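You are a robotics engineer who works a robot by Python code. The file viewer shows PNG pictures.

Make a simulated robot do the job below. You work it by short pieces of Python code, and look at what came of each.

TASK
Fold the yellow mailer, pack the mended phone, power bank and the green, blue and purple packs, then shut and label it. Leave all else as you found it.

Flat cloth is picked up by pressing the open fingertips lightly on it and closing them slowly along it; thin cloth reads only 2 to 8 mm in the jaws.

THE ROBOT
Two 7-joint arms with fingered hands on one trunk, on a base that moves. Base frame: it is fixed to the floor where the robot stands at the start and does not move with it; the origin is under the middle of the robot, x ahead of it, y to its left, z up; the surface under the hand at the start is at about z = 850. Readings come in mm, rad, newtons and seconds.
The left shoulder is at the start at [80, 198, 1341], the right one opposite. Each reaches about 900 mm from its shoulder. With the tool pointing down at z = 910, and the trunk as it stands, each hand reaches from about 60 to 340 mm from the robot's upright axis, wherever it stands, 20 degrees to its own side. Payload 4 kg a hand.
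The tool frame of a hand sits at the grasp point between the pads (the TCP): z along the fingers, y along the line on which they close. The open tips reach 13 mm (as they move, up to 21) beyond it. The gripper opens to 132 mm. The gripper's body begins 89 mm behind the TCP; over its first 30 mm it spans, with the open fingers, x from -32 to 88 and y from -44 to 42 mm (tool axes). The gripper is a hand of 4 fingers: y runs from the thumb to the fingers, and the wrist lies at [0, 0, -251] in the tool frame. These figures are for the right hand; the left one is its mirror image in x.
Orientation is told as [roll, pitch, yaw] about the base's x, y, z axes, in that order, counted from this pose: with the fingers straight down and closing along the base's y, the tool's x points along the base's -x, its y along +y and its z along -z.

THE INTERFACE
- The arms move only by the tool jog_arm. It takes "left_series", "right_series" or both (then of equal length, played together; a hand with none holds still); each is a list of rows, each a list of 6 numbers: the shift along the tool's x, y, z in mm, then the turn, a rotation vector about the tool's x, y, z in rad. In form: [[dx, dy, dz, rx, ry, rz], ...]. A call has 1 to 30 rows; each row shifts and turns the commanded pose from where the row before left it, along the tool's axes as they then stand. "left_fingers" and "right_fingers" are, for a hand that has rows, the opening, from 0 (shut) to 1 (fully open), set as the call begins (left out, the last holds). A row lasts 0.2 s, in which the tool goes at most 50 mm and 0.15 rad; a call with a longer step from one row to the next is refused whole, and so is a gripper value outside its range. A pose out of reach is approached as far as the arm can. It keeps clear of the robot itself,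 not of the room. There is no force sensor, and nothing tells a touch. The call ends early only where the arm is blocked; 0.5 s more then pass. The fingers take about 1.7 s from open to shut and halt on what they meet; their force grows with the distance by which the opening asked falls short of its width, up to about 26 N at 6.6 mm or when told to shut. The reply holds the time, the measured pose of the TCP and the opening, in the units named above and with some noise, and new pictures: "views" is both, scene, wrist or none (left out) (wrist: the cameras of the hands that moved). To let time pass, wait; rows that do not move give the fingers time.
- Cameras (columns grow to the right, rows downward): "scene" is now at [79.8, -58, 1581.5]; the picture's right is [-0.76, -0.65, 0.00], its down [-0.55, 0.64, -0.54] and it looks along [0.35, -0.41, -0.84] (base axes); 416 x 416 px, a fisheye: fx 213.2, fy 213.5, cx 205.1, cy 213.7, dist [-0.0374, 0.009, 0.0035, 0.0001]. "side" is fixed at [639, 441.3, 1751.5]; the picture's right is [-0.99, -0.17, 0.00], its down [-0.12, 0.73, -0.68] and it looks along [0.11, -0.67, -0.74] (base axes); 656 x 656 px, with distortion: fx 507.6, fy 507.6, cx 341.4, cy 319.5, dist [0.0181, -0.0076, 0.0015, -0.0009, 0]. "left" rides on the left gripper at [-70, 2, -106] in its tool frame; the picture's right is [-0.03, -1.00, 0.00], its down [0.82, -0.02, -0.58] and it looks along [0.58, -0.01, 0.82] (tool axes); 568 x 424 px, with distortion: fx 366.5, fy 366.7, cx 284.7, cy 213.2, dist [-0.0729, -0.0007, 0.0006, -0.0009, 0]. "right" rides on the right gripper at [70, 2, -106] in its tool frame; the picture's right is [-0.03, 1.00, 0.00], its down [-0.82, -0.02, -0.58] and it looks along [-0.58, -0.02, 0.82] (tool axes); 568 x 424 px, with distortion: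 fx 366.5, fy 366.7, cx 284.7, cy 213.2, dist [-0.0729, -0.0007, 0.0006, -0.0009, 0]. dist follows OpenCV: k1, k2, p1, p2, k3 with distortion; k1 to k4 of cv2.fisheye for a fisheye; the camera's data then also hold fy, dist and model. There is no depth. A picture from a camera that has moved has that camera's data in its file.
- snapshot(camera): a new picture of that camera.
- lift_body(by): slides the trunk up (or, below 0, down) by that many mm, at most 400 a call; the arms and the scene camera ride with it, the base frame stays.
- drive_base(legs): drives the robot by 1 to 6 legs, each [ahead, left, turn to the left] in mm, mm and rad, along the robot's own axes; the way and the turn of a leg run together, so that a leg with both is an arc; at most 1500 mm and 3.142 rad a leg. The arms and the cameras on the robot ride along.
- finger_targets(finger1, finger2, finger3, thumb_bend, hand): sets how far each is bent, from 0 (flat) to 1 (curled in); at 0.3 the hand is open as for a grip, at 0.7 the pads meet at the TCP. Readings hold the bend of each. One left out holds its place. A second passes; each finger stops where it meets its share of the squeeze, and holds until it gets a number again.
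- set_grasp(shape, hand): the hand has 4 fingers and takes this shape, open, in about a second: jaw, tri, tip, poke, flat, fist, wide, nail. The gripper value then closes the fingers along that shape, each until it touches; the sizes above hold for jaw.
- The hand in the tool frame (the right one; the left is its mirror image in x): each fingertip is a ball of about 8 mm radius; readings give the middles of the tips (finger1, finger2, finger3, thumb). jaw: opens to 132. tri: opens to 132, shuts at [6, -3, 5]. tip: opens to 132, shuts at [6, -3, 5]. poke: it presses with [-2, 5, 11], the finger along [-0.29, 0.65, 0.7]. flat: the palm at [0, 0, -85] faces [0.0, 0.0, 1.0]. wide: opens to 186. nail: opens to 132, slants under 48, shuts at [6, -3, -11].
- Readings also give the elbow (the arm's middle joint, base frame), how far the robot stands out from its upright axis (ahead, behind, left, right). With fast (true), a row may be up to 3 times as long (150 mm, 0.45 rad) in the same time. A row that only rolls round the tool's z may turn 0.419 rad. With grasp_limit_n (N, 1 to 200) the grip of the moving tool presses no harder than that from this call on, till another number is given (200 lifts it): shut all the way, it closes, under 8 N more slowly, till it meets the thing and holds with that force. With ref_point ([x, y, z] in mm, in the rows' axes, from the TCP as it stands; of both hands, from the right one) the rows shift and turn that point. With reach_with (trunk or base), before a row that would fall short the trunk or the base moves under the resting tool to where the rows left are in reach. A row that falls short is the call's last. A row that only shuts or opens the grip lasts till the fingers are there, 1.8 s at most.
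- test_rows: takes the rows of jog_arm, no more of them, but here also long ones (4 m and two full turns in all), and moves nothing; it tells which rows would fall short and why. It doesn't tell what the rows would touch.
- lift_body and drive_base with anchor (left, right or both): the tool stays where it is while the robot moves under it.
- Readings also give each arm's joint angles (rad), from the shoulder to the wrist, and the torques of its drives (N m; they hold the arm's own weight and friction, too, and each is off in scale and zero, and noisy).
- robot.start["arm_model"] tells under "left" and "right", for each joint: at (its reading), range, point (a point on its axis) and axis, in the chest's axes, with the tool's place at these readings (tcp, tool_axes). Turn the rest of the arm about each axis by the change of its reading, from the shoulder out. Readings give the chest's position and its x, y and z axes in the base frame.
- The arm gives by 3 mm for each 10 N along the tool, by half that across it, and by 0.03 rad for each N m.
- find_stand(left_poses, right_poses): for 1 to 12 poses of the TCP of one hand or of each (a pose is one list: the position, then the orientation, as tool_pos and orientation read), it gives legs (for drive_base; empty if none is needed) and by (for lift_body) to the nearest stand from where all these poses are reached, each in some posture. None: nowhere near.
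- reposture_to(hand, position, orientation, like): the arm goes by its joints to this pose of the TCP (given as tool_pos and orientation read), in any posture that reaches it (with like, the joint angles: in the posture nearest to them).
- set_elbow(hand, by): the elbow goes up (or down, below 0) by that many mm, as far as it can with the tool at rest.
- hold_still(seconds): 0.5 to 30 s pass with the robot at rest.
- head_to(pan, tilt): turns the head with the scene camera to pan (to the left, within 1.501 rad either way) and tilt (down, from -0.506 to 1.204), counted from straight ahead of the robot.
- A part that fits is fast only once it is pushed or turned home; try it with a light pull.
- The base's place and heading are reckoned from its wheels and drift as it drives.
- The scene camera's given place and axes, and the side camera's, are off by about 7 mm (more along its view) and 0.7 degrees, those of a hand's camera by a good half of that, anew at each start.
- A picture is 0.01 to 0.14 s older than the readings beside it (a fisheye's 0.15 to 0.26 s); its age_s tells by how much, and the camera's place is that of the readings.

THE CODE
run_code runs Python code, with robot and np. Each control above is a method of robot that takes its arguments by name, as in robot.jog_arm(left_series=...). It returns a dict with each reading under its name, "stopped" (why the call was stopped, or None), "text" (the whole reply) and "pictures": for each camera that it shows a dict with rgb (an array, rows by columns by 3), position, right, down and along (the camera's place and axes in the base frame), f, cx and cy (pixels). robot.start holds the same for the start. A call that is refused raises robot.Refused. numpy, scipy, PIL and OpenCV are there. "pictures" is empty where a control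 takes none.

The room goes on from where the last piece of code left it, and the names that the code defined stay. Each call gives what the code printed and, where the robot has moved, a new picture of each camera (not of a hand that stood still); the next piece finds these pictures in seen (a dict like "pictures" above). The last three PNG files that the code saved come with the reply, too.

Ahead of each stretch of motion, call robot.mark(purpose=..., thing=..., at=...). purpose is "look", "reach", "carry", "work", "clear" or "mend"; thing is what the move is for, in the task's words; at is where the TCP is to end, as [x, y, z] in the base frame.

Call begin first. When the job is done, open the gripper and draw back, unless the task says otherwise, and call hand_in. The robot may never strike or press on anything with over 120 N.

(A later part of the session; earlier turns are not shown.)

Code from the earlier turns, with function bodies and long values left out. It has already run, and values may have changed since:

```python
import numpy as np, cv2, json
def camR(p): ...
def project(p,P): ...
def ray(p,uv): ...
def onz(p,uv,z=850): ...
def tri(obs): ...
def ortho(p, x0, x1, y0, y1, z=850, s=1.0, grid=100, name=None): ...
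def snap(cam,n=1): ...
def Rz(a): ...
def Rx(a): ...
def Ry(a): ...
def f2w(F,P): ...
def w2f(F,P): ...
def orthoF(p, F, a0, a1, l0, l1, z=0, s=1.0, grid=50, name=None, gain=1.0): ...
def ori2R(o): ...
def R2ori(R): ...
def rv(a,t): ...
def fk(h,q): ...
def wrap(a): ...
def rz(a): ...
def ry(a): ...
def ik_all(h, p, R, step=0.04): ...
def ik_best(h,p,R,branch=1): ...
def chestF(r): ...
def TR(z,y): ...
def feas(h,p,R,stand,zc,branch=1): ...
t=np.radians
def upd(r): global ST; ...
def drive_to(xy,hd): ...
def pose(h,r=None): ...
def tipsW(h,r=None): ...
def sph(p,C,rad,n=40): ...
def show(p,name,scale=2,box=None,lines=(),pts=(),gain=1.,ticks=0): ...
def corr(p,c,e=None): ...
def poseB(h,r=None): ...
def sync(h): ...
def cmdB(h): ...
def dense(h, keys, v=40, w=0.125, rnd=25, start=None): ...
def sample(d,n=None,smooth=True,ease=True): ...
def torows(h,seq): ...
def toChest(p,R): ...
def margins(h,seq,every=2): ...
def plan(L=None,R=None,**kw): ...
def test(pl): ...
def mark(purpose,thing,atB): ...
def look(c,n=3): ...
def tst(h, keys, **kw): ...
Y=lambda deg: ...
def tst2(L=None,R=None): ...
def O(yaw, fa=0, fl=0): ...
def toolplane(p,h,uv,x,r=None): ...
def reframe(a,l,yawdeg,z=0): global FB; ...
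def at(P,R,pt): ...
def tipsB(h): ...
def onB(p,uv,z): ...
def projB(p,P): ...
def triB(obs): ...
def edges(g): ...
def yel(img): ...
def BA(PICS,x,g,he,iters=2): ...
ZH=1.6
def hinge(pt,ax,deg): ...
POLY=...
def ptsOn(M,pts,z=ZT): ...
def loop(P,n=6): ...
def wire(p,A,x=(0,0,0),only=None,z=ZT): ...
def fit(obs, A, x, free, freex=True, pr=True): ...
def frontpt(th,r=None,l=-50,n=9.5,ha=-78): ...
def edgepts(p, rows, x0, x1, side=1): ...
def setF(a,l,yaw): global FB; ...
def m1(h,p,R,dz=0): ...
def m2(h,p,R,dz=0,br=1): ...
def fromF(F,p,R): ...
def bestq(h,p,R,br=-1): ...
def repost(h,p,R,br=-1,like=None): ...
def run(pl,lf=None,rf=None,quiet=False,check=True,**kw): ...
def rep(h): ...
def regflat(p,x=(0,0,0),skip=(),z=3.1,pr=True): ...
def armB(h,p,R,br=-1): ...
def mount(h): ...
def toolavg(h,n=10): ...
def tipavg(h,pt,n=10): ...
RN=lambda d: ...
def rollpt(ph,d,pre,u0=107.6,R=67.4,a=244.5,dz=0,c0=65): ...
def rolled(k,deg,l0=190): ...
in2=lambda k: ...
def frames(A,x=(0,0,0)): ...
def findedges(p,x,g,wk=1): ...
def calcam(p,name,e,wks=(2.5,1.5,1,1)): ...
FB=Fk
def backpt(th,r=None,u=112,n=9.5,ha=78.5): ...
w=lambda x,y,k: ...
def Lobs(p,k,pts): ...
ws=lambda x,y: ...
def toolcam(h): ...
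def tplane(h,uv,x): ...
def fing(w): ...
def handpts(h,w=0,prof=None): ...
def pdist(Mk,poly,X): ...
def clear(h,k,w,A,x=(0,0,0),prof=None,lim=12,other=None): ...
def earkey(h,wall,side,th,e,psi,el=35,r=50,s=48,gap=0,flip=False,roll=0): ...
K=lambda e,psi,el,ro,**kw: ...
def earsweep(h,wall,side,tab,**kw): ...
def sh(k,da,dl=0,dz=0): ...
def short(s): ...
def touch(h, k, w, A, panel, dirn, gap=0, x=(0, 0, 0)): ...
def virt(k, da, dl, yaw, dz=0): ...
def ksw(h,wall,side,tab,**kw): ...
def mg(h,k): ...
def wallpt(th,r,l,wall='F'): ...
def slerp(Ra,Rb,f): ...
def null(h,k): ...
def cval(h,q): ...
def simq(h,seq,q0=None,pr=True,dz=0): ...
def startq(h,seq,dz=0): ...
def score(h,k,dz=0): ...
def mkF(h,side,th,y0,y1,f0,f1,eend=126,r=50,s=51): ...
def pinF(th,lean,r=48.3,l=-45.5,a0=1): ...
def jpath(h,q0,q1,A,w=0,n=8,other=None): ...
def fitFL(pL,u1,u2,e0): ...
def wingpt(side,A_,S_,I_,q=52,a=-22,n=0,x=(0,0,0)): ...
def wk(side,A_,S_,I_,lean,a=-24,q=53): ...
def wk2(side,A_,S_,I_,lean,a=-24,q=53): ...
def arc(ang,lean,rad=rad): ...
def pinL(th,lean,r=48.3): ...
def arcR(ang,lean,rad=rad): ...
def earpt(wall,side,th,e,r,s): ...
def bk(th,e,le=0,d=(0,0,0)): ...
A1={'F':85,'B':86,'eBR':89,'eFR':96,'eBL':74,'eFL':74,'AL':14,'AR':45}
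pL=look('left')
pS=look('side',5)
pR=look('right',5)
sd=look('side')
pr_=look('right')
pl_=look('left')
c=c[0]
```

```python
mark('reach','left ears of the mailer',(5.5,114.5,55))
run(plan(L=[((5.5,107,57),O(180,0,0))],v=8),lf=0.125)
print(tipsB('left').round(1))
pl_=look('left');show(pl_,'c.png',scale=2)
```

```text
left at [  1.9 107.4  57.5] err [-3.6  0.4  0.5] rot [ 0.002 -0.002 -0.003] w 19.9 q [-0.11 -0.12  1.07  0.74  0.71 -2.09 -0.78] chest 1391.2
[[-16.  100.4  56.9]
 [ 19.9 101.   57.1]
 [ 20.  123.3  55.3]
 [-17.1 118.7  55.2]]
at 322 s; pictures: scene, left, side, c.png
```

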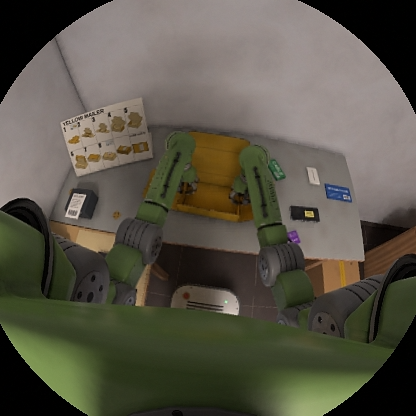

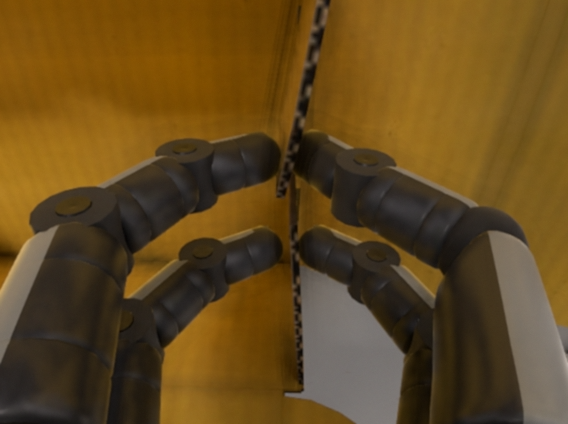

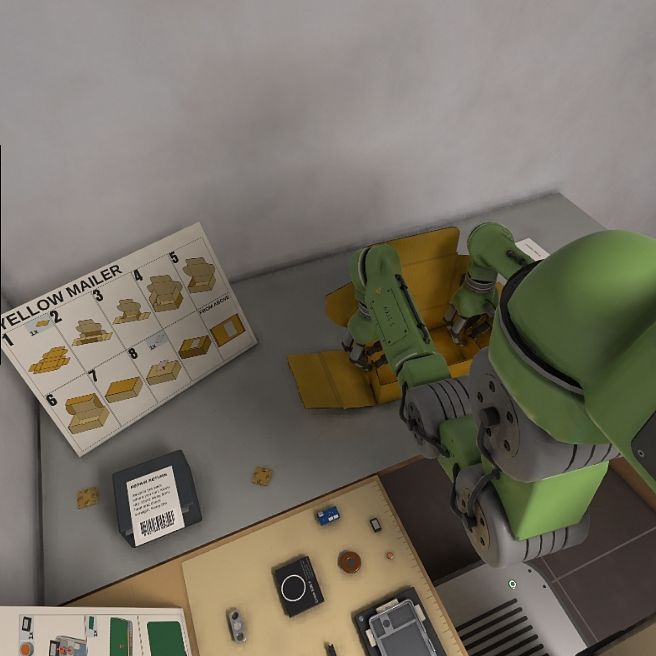

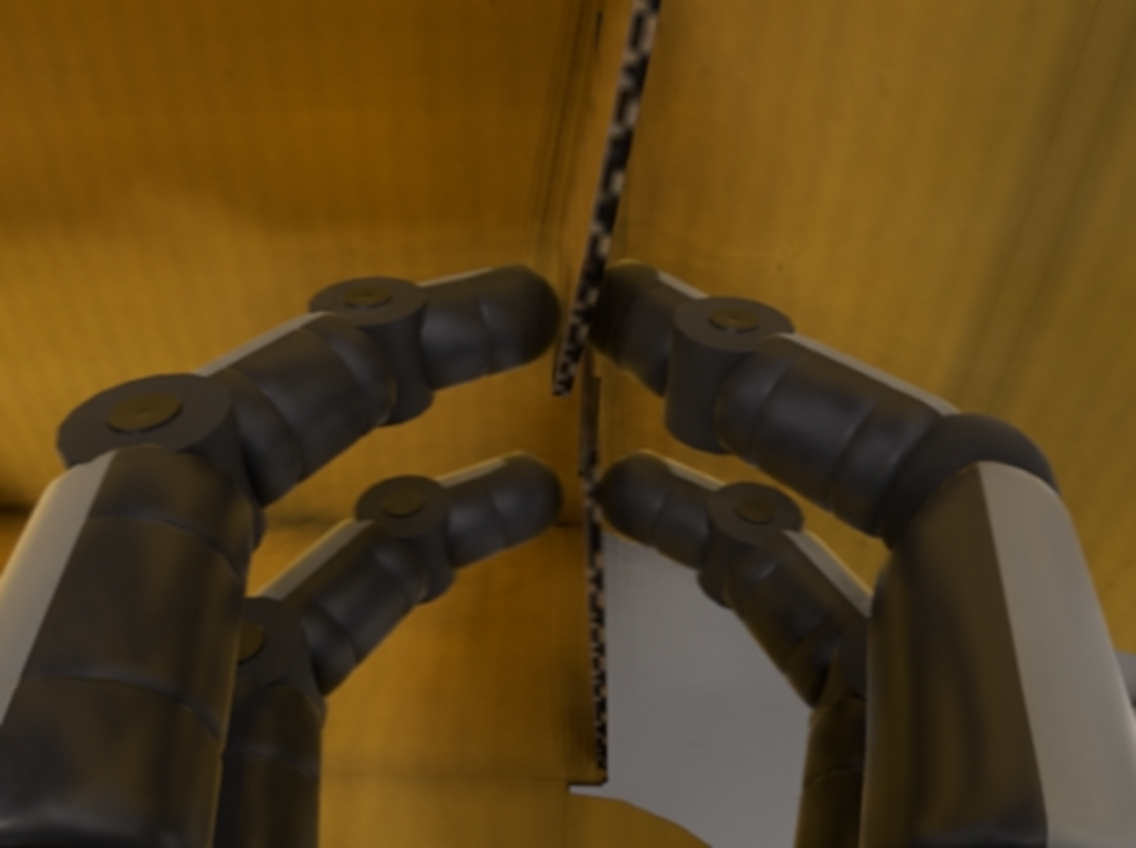

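```python
print(POLY['eFL'],POLY['eBL'],POLY['B'],POLY['F'],POLY['IR'],POLY['SR'],POLY['AR'],POLY['dL'],POLY['T'],POLY['Lid'],sep='\n')
Aq=dict(A1,eFL=98,eBL=94)
show(pl_,'c.png',scale=2,lines=wire(pl_,Aq,(4.5,3,0),only=['eFL','eBL','base','B','F'],z=ZH),gain=1.6,ticks=50)
pr_=look('right');show(pr_,'b.png',scale=2,lines=wire(pr_,A1,(0,0,0),only=['eFR','eBR','base','B','F'],z=ZH),gain=1.6,ticks=50)
```

```text
[(-80.5, 117), (-80.5, 187), (-84, 189.7), (-136.5, 189.7), (-149, 165), (-151, 117)]
[(80.5, 117), (80.5, 187), (84, 189.7), (136.5, 189.7), (149, 165), (151, 117)]
[(76.5, -117), (153, -117), (153, 117), (76.5, 117)]
[(-76.5, -117), (-153.3, -117), (-153.3, -10), (-144, -6), (-144, 6), (-153.3, 10), (-153.3, 117), (-76.5, 117)]
[(-73.5, -205), (73.5, -205), (70.6, -279.4), (55, -279.4), (55, -282.5), (27, -282.5), (27, -279.4), (-27, -279.4), (-27, -282.5), (-55, -282.5), (-55, -279.4), (-70.6, -279.4)]
[(-73.5, -197), (73.5, -197), (73.5, -205), (-73.5, -205)]
[(-78, -119.5), (78, -119.5), (78, -197), (-78, -197)]
[(154, 109), (162, 131), (179, 150), (197, 164), (218, 176.4), (271, 176.4), (295, 109)]
[(300.5, -104.4), (357, -104.4), (368, -99), (373, -88), (373, 88), (368, 99), (357, 104.4), (300.5, 104.4)]
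[(153, -109), (300.5, -109), (300.5, 109), (153, 109)]
at 322 s; pictures: c.png, b.png
```

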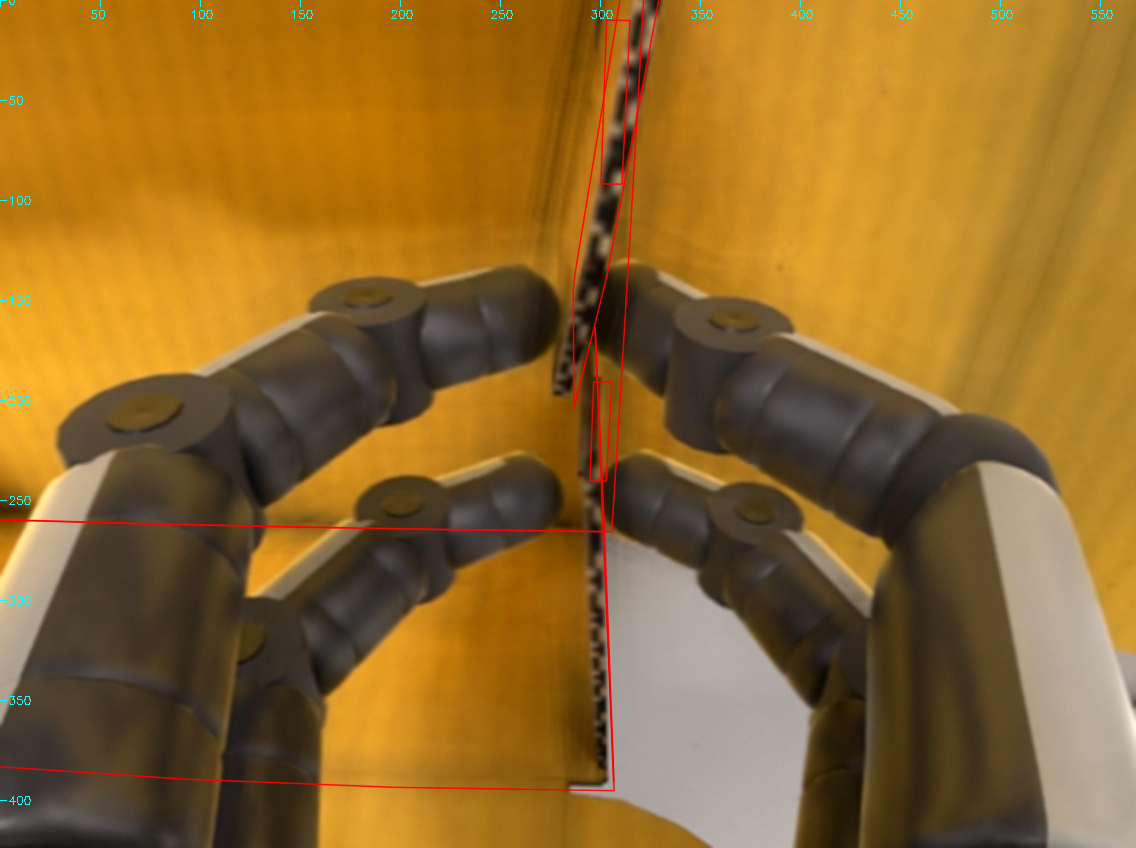

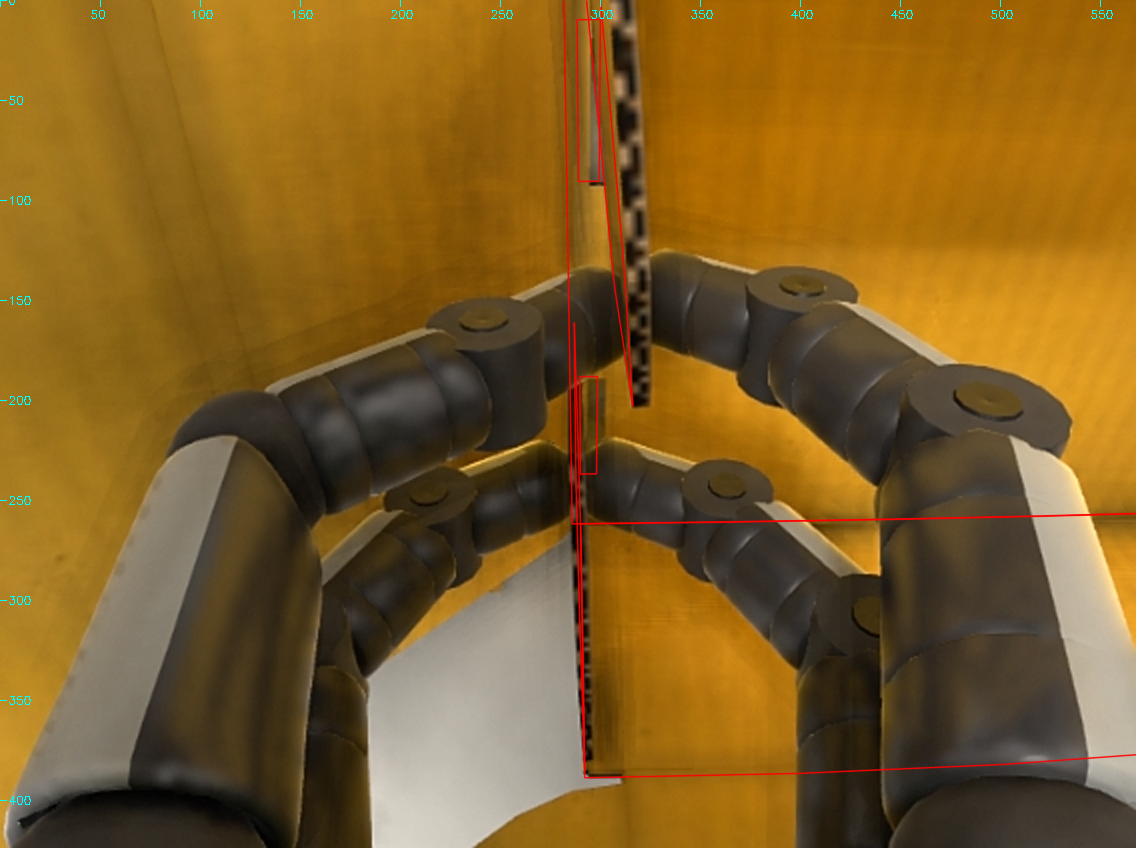

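```python
mark('reach','left ears of the mailer',(5.5,114.5,55))
k=((5.5,114.5,55.5),O(180,0,0))
r=run({'left':plan(L=[k],v=8)['left']+[(np.array(k[0]),k[1])]*2},lf=0,grasp_limit_n=10)
print(tipsB('left').round(1));print(r['text'][:1500])
pl_=look('left');show(pl_,'c.png',scale=2,lines=wire(pl_,dict(A1,eFL=93,eBL=92),(4.5,1.5,0),only=['eFL','eBL','base','B','F'],z=ZH),gain=1.6,ticks=50)
```

```text
left at [  3.2 115.4  57.7] err [-2.3  0.9  2.2] rot [ 0.002 -0.002 -0.003] w 8.8 q [-0.1  -0.12  1.07  0.74  0.71 -2.1  -0.8 ] chest 1391.2
[[-14.5 110.1  55.6]
 [ 21.6 113.6  55.6]
 [ 21.2 128.   55.1]
 [-16.  123.9  53.3]]
time: 323.1
left_tool_pos: [691.6, -231.1, 907.7]
left_orientation: [-0.002, 0.002, 2.065]
left_gripper_width: 8.8
left_shape: jaw
left_bend: [0.72, 0.73, 0.68, 0.68]
left_fingertips: [[-17.7, 5.4, 2.1], [18.4, 1.8, 2.1], [18.0, -12.6, 2.7], [-19.2, -8.4, 4.4]]
left_joint angles: [-0.096, -0.115, 1.07, 0.745, 0.714, -2.096, -0.801]
left_joint torques: [-1.61, 7.07, 12.97, 5.88, 0.22, 0.08, -0.08]
left_elbow: [559.4, 45.2, 1157.1]
right_tool_pos: [483.9, -339.4, 903.2]
right_orientation: [-0.002, -0.003, -1.058]
right_gripper_width: 0.0
right_shape: fingers
right_bend: [0.66, 0.72, 0.72, 0.74]
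right_fingertips: [[17.9, 15.5, 3.7], [-18.1, 6.6, 0.5], [-18.1, -6.8, -0.2], [18.4, 3.2, -2.7]]
right_joint angles: [-0.272, -0.079, 0.956, 0.848, 0.737, -2.136, -0.536]
right_joint torques: [0.76, 12.4, 11.09, 4.36, 0.19, -0.17, 0.07]
right_elbow: [259.6, -125.0, 1143.2]
left joints allow a turn about the tool's z of: [2.269, -3.84]
trunk travel left (down, up): [-798.0, 42.0]
robot x, y, heading: [289.3, 141.2, -1.036]
stands out: [587.0, 275.0, 275.0, 281.0]
chest position: [290.1, 139.5, 1391.2]
chest axes: [[0.5103, -0.86, -0.0019], [0.86, 0.5103, -0.0001], [0.001, -0.0016, 1.0]]
head pan, tilt: [0.148, 1.148]
at 323 s; pictures: scene, left, side, c.png
```

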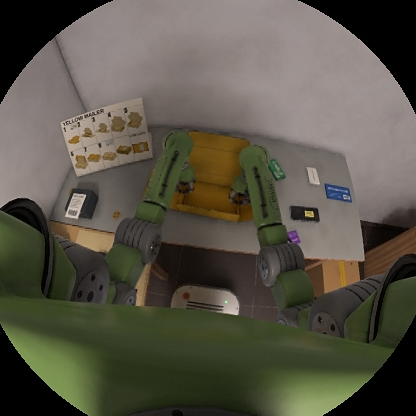

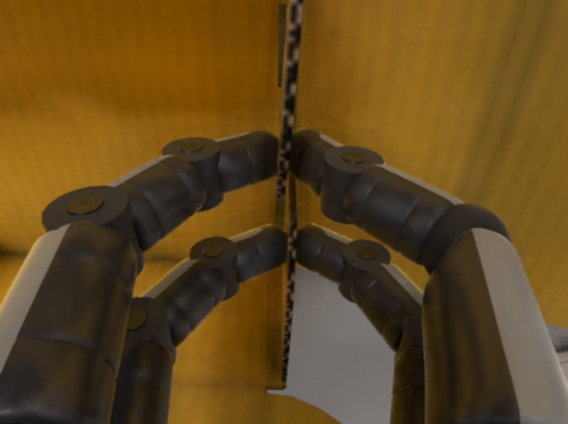

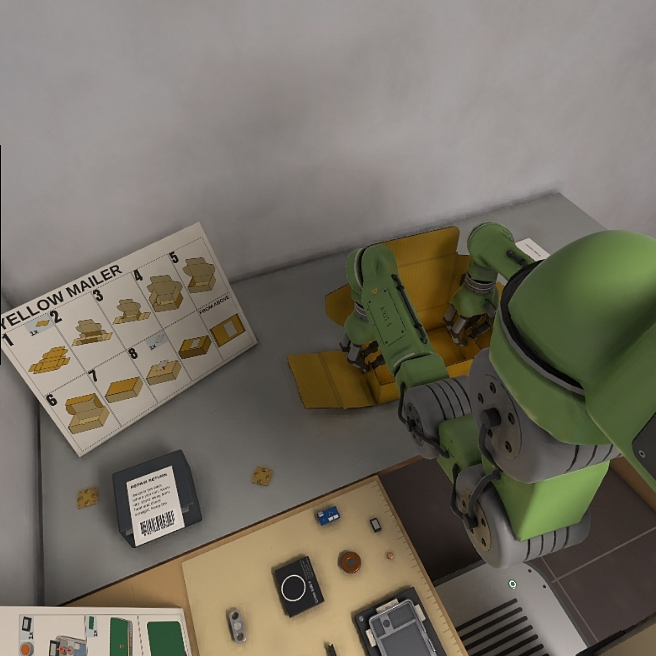

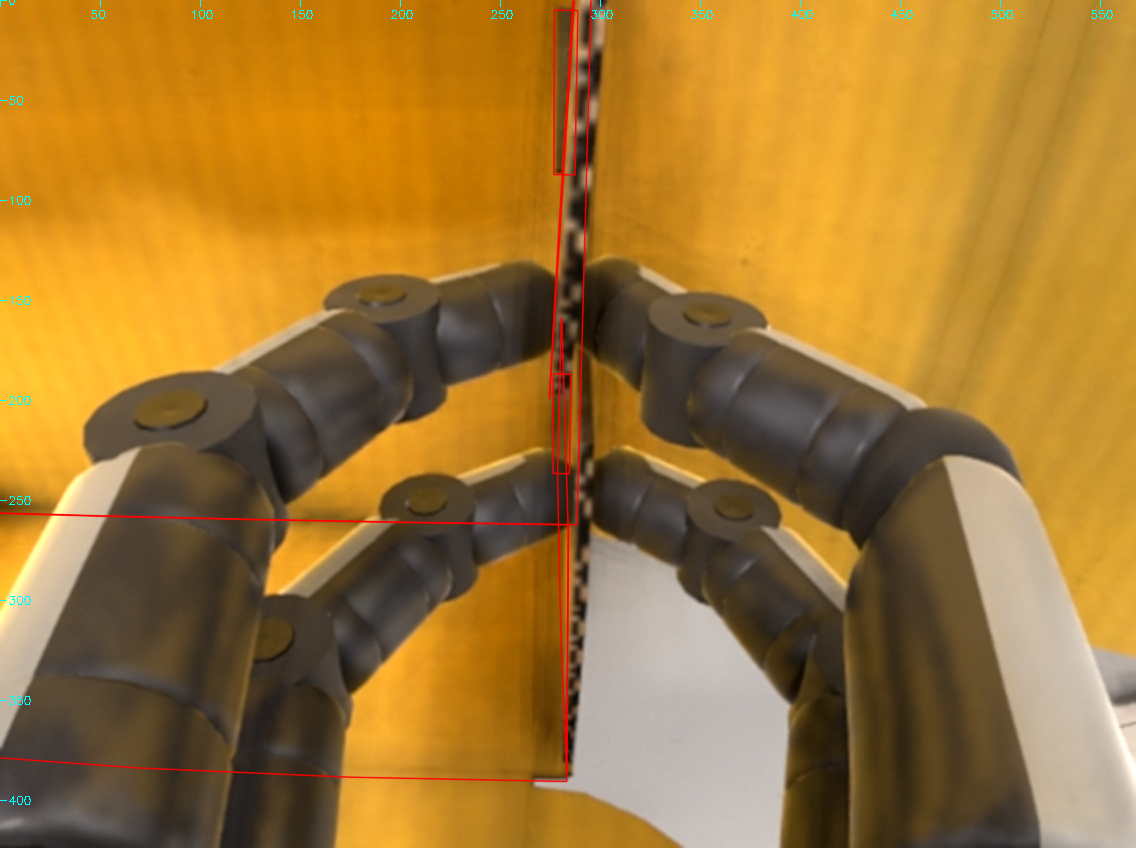

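```python
A1.update(eFL=91,eBL=88)
def tipw(w,sy=1): 
    g=fing(w)[0];return np.array([0,sy*g[0],g[1]])
def wkey(side,A_,S_,I_,q,lam,w,a=0,gap=0,x=(0,0,0)):
    R=O(0,0,lam) if side<0 else O(180,0,-lam)
    return at(wingpt(side,A_,S_,I_,q=q,a=a,n=-9.4-gap,x=x),R,tipw(w))
def thgap(side,k,w,A_,x=(0,0,0)):
    p=k[0]+k[1]@tipw(w,-1);u=side*(p[1]-x[1])-119.5;z=p[2]-ZH
    return u*np.sin(t(A_))-z*np.cos(t(A_))-9.4,p[2]
from scipy.optimize import brentq
KS=[(45,0,0,62,52,62,8),(45,0,0,62,52,62,3),(60,7,6,60,52,62,0),(70,15,12,58,52,62,0),(80,26,20,56,50,62,0),(87,34,28,54,None,62,0),(88,41,35,52.5,None,62,0),(88,48,42,51,None,62,0),(88,54,48,49.5,None,59,0),(88,63,57,47,None,48,0),(88,71,65,45.5,None,40,0),(88,78,72,44,None,29,0),(88,84,80,43,None,20,0),(89,87,85,42,None,14,0)]
WK=[]
for A_,S_,I_,q,lam,w,gap in KS:
    if lam is None:
        f=lambda l:thgap(-1,wkey(-1,A_,S_,I_,q,l,w),w,A_)[0]
        try: lam=brentq(f,0,70)
        except: lam=0
    k=wkey(-1,A_,S_,I_,q,lam,w,gap=gap);WK.append((k,w))
    Aq=dict(A1,AR=A_,SR=S_,IR=I_,eFR=88,eBR=88)
    print((A_,S_+I_),'lam %.0f w %d'%(lam,w),k[0].round(0),'thumb gap,z',np.round(thgap(-1,k,w,A_),1),'|',clear('right',k,w,Aq,lim=6))
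simq('right',[k for k,w in WK]);
```

```text
(45, 0) lam 52 w 62 [   0. -264.   66.] thumb gap,z [86.3 31.4] | IR:f1.0.75 4.1
(45, 0) lam 52 w 62 [   0. -261.   69.] thumb gap,z [81.3 34.9] | IR:f1.0.75 -0.4
(60, 13) lam 52 w 62 [   0. -216.  103.] thumb gap,z [58.5 68.5] | IR:f1.0 -0.1
(70, 27) lam 52 w 62 [   0. -177.  113.] thumb gap,z [37.5 78.9] | IR:f1.0 -0.1
(80, 46) lam 50 w 62 [   0. -135.  109.] thumb gap,z [13.8 76. ] | IR:f1.0 -0.1
(87, 62) lam 47 w 62 [   0. -109.   96.] thumb gap,z [-0.  64.4] | IR:f1.0 -0.1, AR:f3.0 -0.1, eFR:th.0 3.5, eBR:f3.0 3.5
(88, 76) lam 39 w 62 [   0. -103.   88.] thumb gap,z [-0.  59.5] | IR:f1.0 -0.1, AR:f3.0 -0.1, eFR:th.0 2.2, eBR:f3.0 2.3
(88, 90) lam 35 w 62 [   0. -101.   77.] thumb gap,z [ 0.  50.8] | IR:f1.0 -0.1, AR:f3.0 -0.1, eFR:th.0 1.9, eBR:f3.0 2.0
(88, 102) lam 31 w 59 [   0. -101.   69.] thumb gap,z [ 0.  45.2] | IR:f1.0 -0.1, AR:f3.0 -0.1, eFR:th.0 1.8, eBR:f3.0 1.8
(88, 120) lam 19 w 48 [   0. -102.   63.] thumb gap,z [-0.  48.4] | AR:f3.0 -0.1, IR:f1.0 -0.1, eFR:th.0 1.9, eBR:f3.0 1.9
(88, 136) lam 13 w 40 [   0. -104.   56.] thumb gap,z [ 0.  44.7] | IR:f1.0 -0.1, AR:f3.0 -0.1, eFR:th.0 1.7, eBR:f3.0 1.8
(88, 150) lam 0 w 29 [   0. -106.   54.] thumb gap,z [-2.4 48.7] | AR:f3.0 -2.5, eFR:th.0 -0.5, eBR:f3.0 -0.5, IR:f1.0 -0.1
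(88, 164) lam 0 w 20 [   0. -110.   47.] thumb gap,z [-2.3 42.2] | AR:f3.0 -2.4, eFR:th.0 -0.6, eBR:f3.0 -0.6, IR:f1.0 -0.1
(89, 172) lam 0 w 14 [   0. -112.   45.] thumb gap,z [-2.5 39.6] | AR:f3.0 -2.6, eFR:th.0 -1.6, eBR:f3.0 -1.6, IR:f1.0 -0.1
right margin 0.52 0.53 0.53 0.60 0.69 0.71 0.71 0.71 0.71 0.69 0.72 0.73 0.75 0.75 
   body 221 218 195 185 180 179 179 180 181 185 188 194 194 195 
   end [-0.28 -0.03  0.89  0.86  0.72 -2.11 -0.52]
at 323 s; pictures: none, as the robot has not moved
```

```python
Aq=dict(A1,eFR=86,eBR=84)
seq1=[((0,-120,100),O(0,0,3)),((0,-150,150),O(0,0,12)),((0,-215,165),O(0,0,30)),((0,-285,140),O(0,0,48))]
seq2=[((0,-291,100),O(0,0,52)),((0,-279,76),O(0,0,52)),WK[0][0]]
p1=plan(R=seq1+seq2,v=35)['right']
for k in p1: print(k[0].round(0),clear('right',k,45 if k[0][1]>-280 and k[0][2]>90 or k[0][1]>-200 else 62,Aq,lim=14))
simq('right',p1);
```

```text
[   0. -117.   66.] AR:th.0 12.4, eBR:f3.0 14.0
[   0. -120.   97.] 
[   0. -133.  132.] 
[   0. -155.  152.] 
[   0. -180.  161.] 
[   0. -207.  165.] 
[   0. -237.  162.] 
[   0. -270.  152.] 
[   0. -287.  136.] 
[   0. -291.   99.] 
[   0. -275.   72.] IR:f1.0.25 9.9
[   0. -264.   66.] IR:f1.0.75 4.1
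right margin 0.68 0.59 0.47 0.39 0.37 0.36 0.38 0.35 0.35 0.43 0.45 0.46 
   body 192 189 183 176 171 169 175 189 206 222 222 220 
   end [ 0.49  0.14  0.78  0.5   1.66 -2.29 -1.14]
at 323 s; pictures: none, as the robot has not moved
```

```python
mark('reach','right wing of the mailer',WK[0][0][0])
r=run(plan(R=seq1+[seq2[0]],v=38),rf=0.34,grasp_limit_n=200)
rep('left');print(tipsB('left').round(1))
pl_=look('left');show(pl_,'c.png',scale=2,lines=wire(pl_,A1,(4.5,1.5,0),only=['eFL','eBL','base','B','F'],z=ZH),gain=1.6,ticks=50)
pr_=look('right');show(pr_,'b.png',scale=2,lines=wire(pr_,A1,(0,0,0),only=['AR','IR','SR','base','B','F'],z=ZH),gain=1.3,ticks=50)
sd=look('side');show(sd,'a.png',scale=4,box=(290,220,550,430),lines=wire(sd,A1,(0,0,0),z=ZH),gain=1.5)
```

```text
right at [  -1.1 -292.4   99.5] err [-1.1 -1.4 -0.5] rot [ 0.001 -0.004 -0.002] w 45.1 q [ 0.55  0.12  0.92  0.45  1.77 -2.45 -1.02] chest 1386.5
left at [  3.4 114.7  57.4] err [-2.1  0.2  1.9] rot [ 0.005 -0.005 -0.005] w 10.1 q [-0.1  -0.12  1.08  0.75  0.72 -2.11 -0.8 ] chest 1386.5
[[-14.3 109.4  55.2]
 [ 20.9 111.8  55.3]
 [ 20.7 126.8  55.7]
 [-15.3 123.4  53.7]]
at 326 s; pictures: scene, right, side, c.png, b.png, a.png
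```

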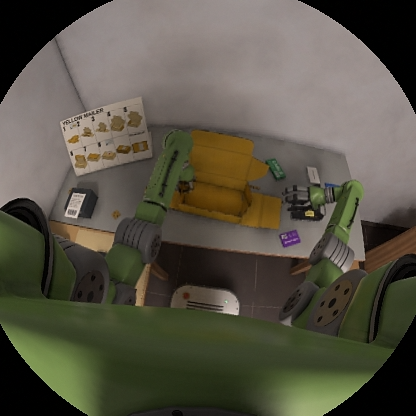

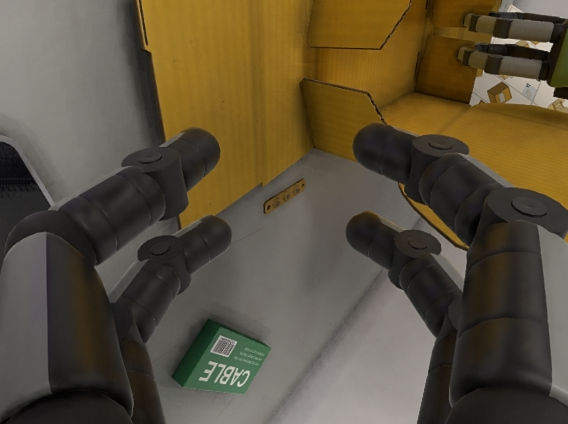

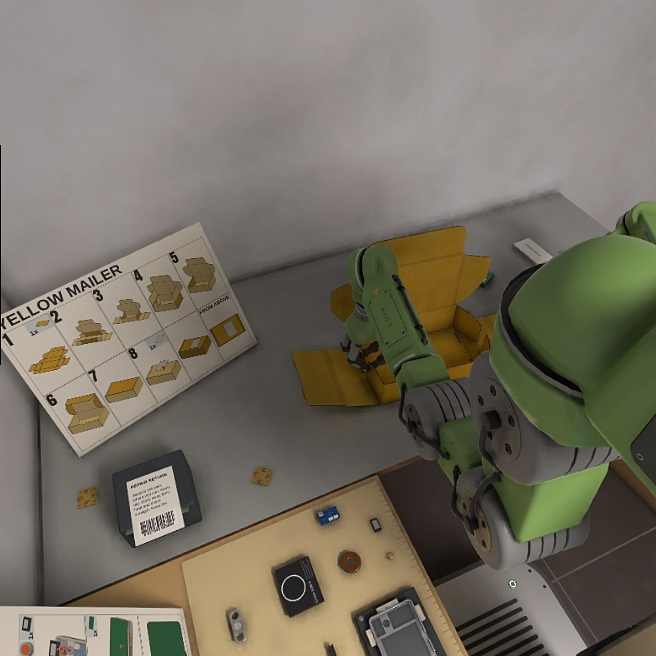

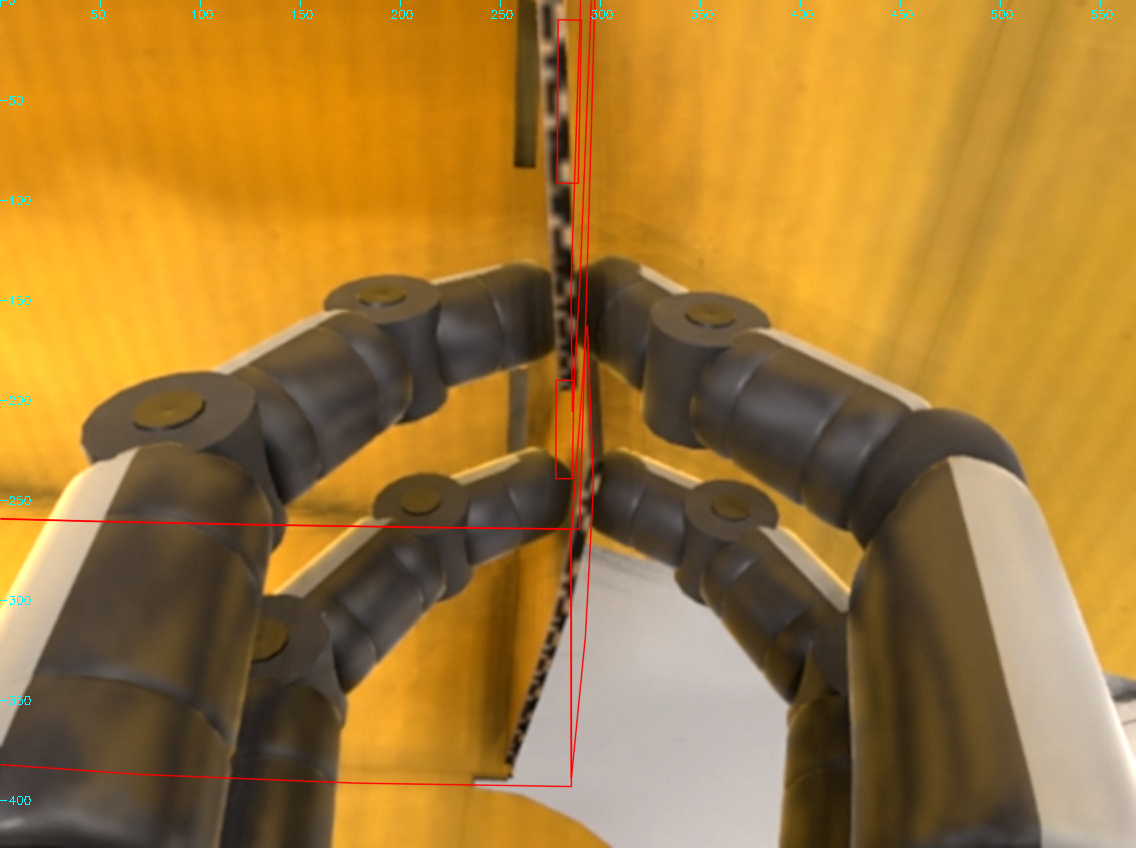

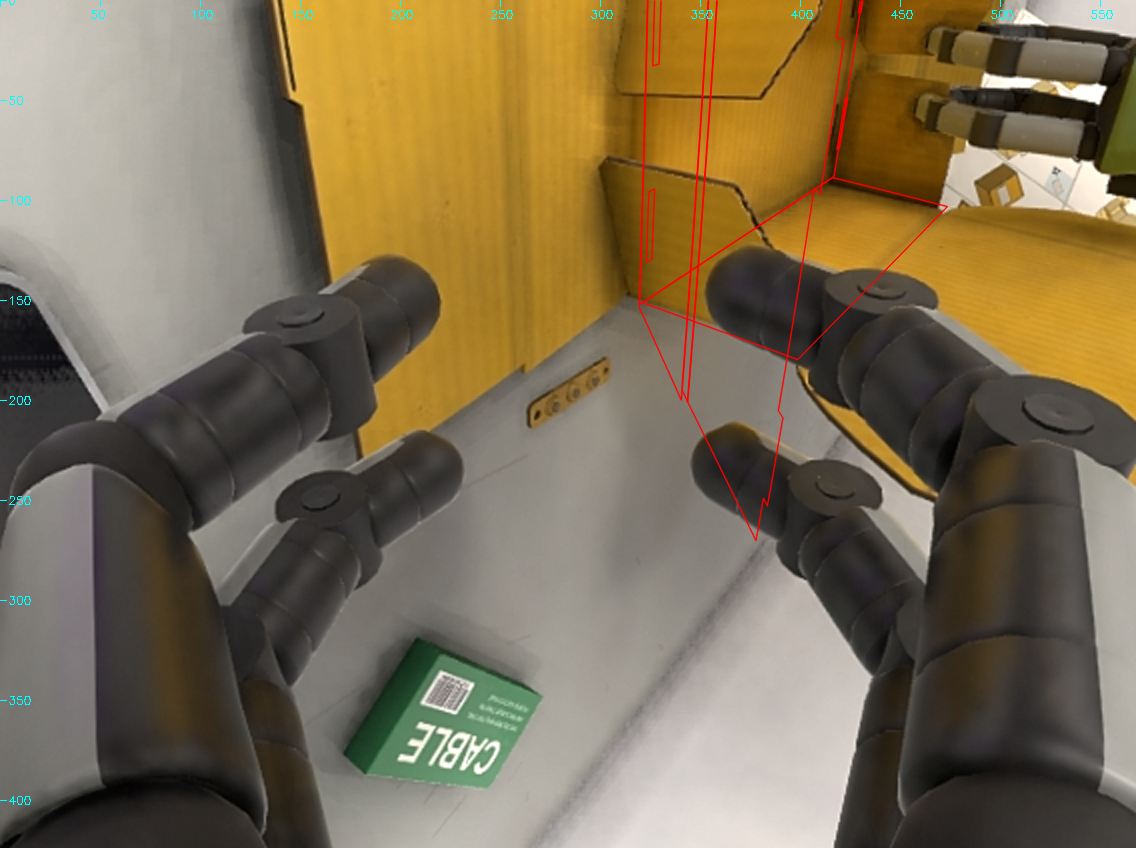

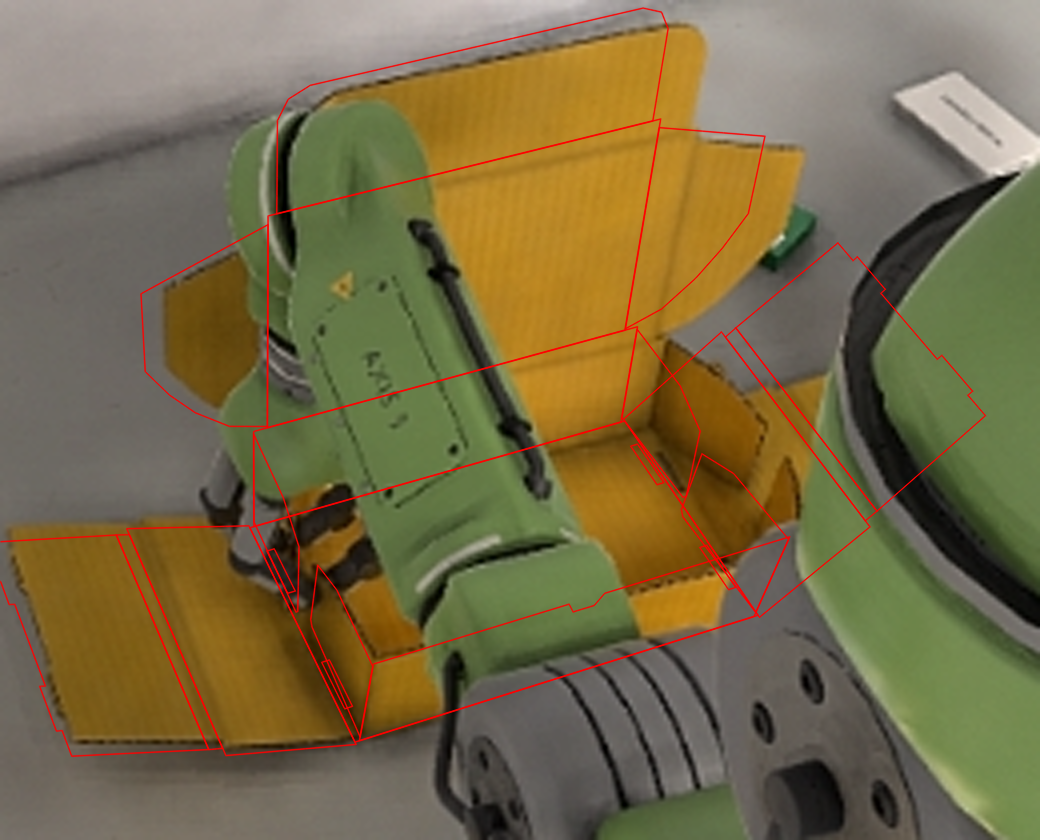

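```python
show(pr_,'b.png',scale=4,box=(130,0,430,240),gain=1.3,ticks=20)
H=lambda u,v,s=2,o=(0,0):((u+.5)/s-.5+o[0],(v+.5)/s-.5+o[1])
obs=[(pr_,'AR',(78,-197),H(524,372)),(pr_,'base',(76.5,-119.5),H(630,297)),(pr_,'IR',((70.6,-279.4),(-70.6,-279.4)),H(330,270)),(pr_,'IR',(-27,-279.4),H(302,107)),
(pr_,'eBR',(84,-189.7),H(606,157)),(pr_,'eBR',(136.5,-189.7),H(737,185)),(pr_,'eFR',(-84,-189.7),H(622,95)),(pr_,'eFR',(-136.5,-189.7),H(763,97))]
Ar,xr=fit(obs,dict(A1,AR=15,eFR=80,eBR=75),(0,-8,0),['AR','eFR','eBR','F','B'])
show(pr_,'c.png',scale=2,lines=wire(pr_,Ar,xr,z=ZH),gain=1.3,ticks=50)
show(sd,'a.png',scale=4,box=(290,220,550,430),lines=wire(sd,Ar,xr,z=ZH),gain=1.5)
```

```text
x [-2.7 -7.6 -2.6] {'AR': 6.6, 'eFR': 62.9, 'eBR': 63.7, 'F': 84.7, 'B': 90.0} res [ 3.4  1.  -0.7  0.1  0.5 -0.8 -0.6  0.3  0.9  0.1 -0.5 -0.3 -0.2  0.4
  0.2]
at 326 s; pictures: b.png, c.png, a.png
```

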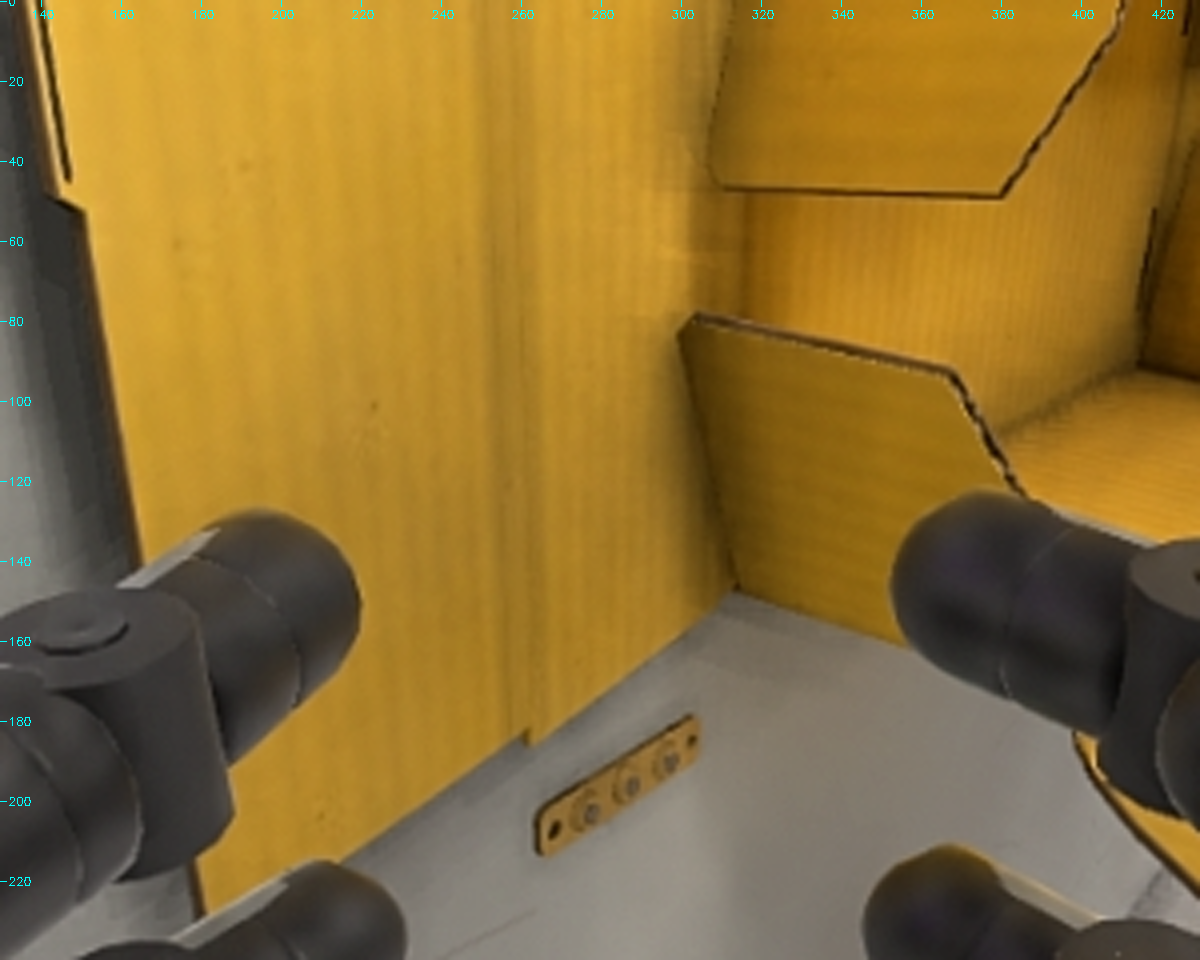

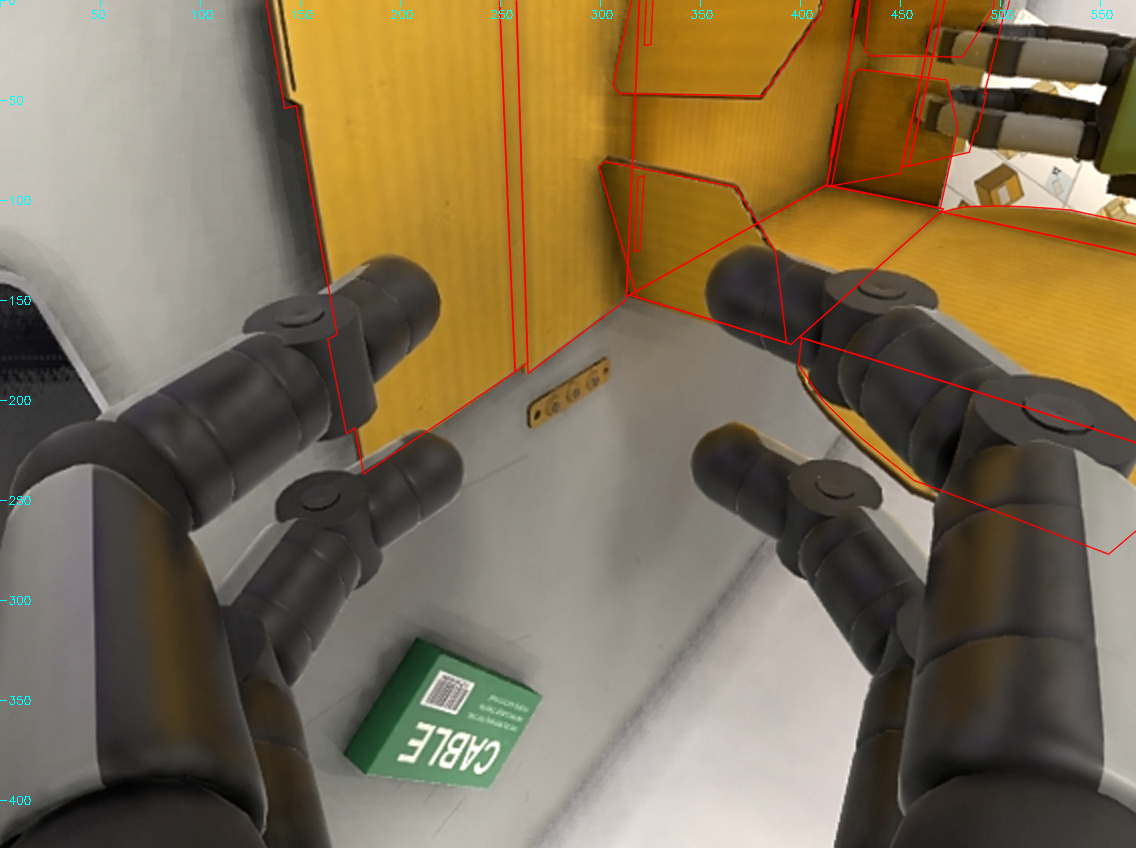

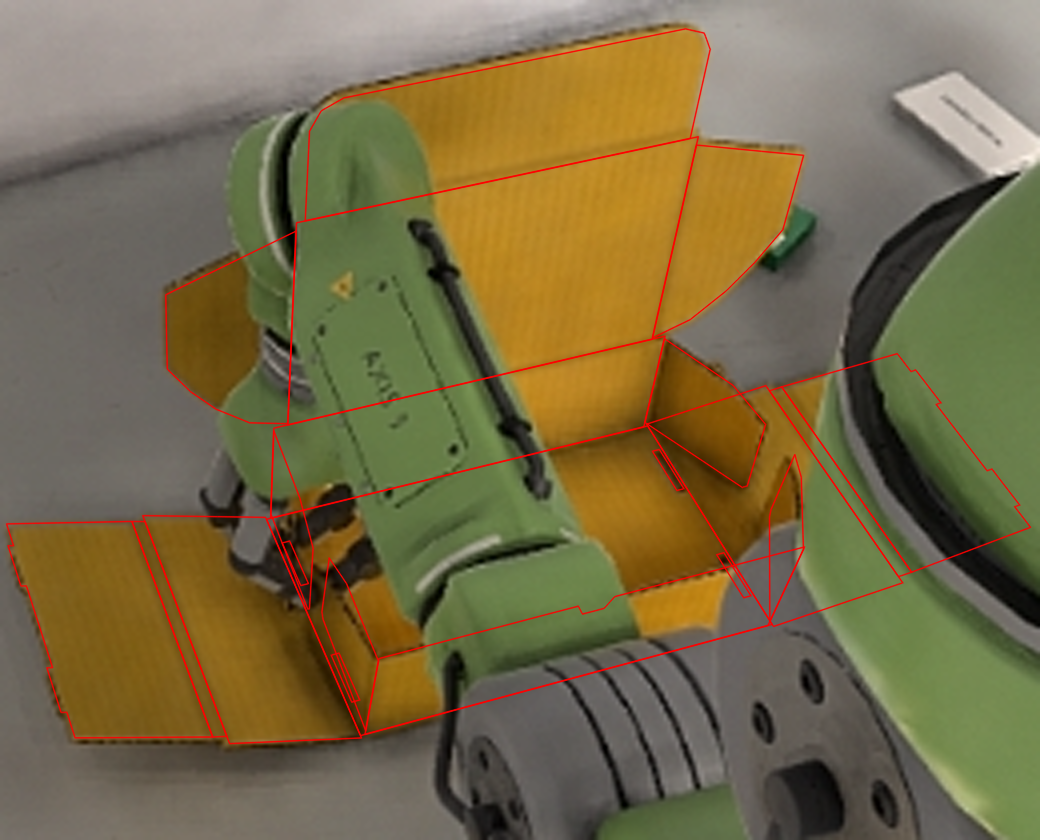

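```python
def vcam(p,h,k):
    # picture dict of the same camera with the tool at k (box frame)
    p0,R0_=poseB(h);Rb=Rz(FB[1]);q=dict(p)
    c=w2f(FB,p['position']);q['position']=f2w(FB,k[0]+k[1]@R0_.T@(c-p0))
    for n in ('right','down','along'): q[n]=Rb@k[1]@R0_.T@Rb.T@np.array(p[n])
    return q
vc=vcam(pr_,'right',(np.array([-.7,-118.6,53.2]),O(0,0,0)))
for A_ in (7,15,25,35,45):
    M=frames({'AR':A_});print(A_,(projB(vc,ptsOn(M['AR'],[(-20,-197),(20,-197),(78,-119.5),(78,-160),(78,-197)]))*2).round(0).tolist())
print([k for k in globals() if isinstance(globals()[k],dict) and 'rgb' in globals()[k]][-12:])
```

```text
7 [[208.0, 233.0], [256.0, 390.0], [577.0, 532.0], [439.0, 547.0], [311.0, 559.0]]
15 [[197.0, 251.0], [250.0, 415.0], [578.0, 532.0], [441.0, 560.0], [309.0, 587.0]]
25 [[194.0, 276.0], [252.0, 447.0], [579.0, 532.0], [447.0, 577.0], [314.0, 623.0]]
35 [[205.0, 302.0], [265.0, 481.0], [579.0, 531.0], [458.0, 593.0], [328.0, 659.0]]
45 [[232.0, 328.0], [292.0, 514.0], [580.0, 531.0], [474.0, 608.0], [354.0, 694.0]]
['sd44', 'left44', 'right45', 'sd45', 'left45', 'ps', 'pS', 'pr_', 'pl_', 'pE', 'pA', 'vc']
at 326 s; pictures: none, as the robot has not moved
```

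```python
obsL=[(pl_,'base',(-24.7,114.7),H(525,167)),(pl_,'base',(24.7,114.7),H(518,368)),(pl_,'B',(153,117),H(510,776)),(pl_,'B',(153,109),H(473,777)),
(pl_,'eFL',(-136.5,189.7),H(567,390)),(pl_,'eFL',((-149,165),(-151,117)),H(551,5)),(pl_,'eBL',(136.5,189.7),H(597,455)),(pl_,'base',((76.5,-100),(76.5,100)),H(60,497))]
Al,xl=fit(obsL,dict(Ar,eFL=85,eBL=80),(2,-7,-2),['eFL','eBL','F','B'])
show(pl_,'c.png',scale=2,lines=wire(pl_,Al,xl,only=['eFL','eBL','base','B','F','AL'],z=ZH),gain=1.6,ticks=50)
print(FB)
```

```text
x [-4.2 -7.5 -2.9] {'eFL': 83.7, 'eBL': 79.0, 'F': 82.2, 'B': 89.0} res [ 2.5  1.1  2.4  0.8 -0.5 -3.3 -1.2 -4.6  0.7 -0.5  1.6 -0.5  2.8 -0.7]
([np.float64(588.6329482572382), np.float64(-283.30610853279325), np.float64(850.0)], np.float64(-1.073892018977273))
at 326 s; pictures: c.png
```

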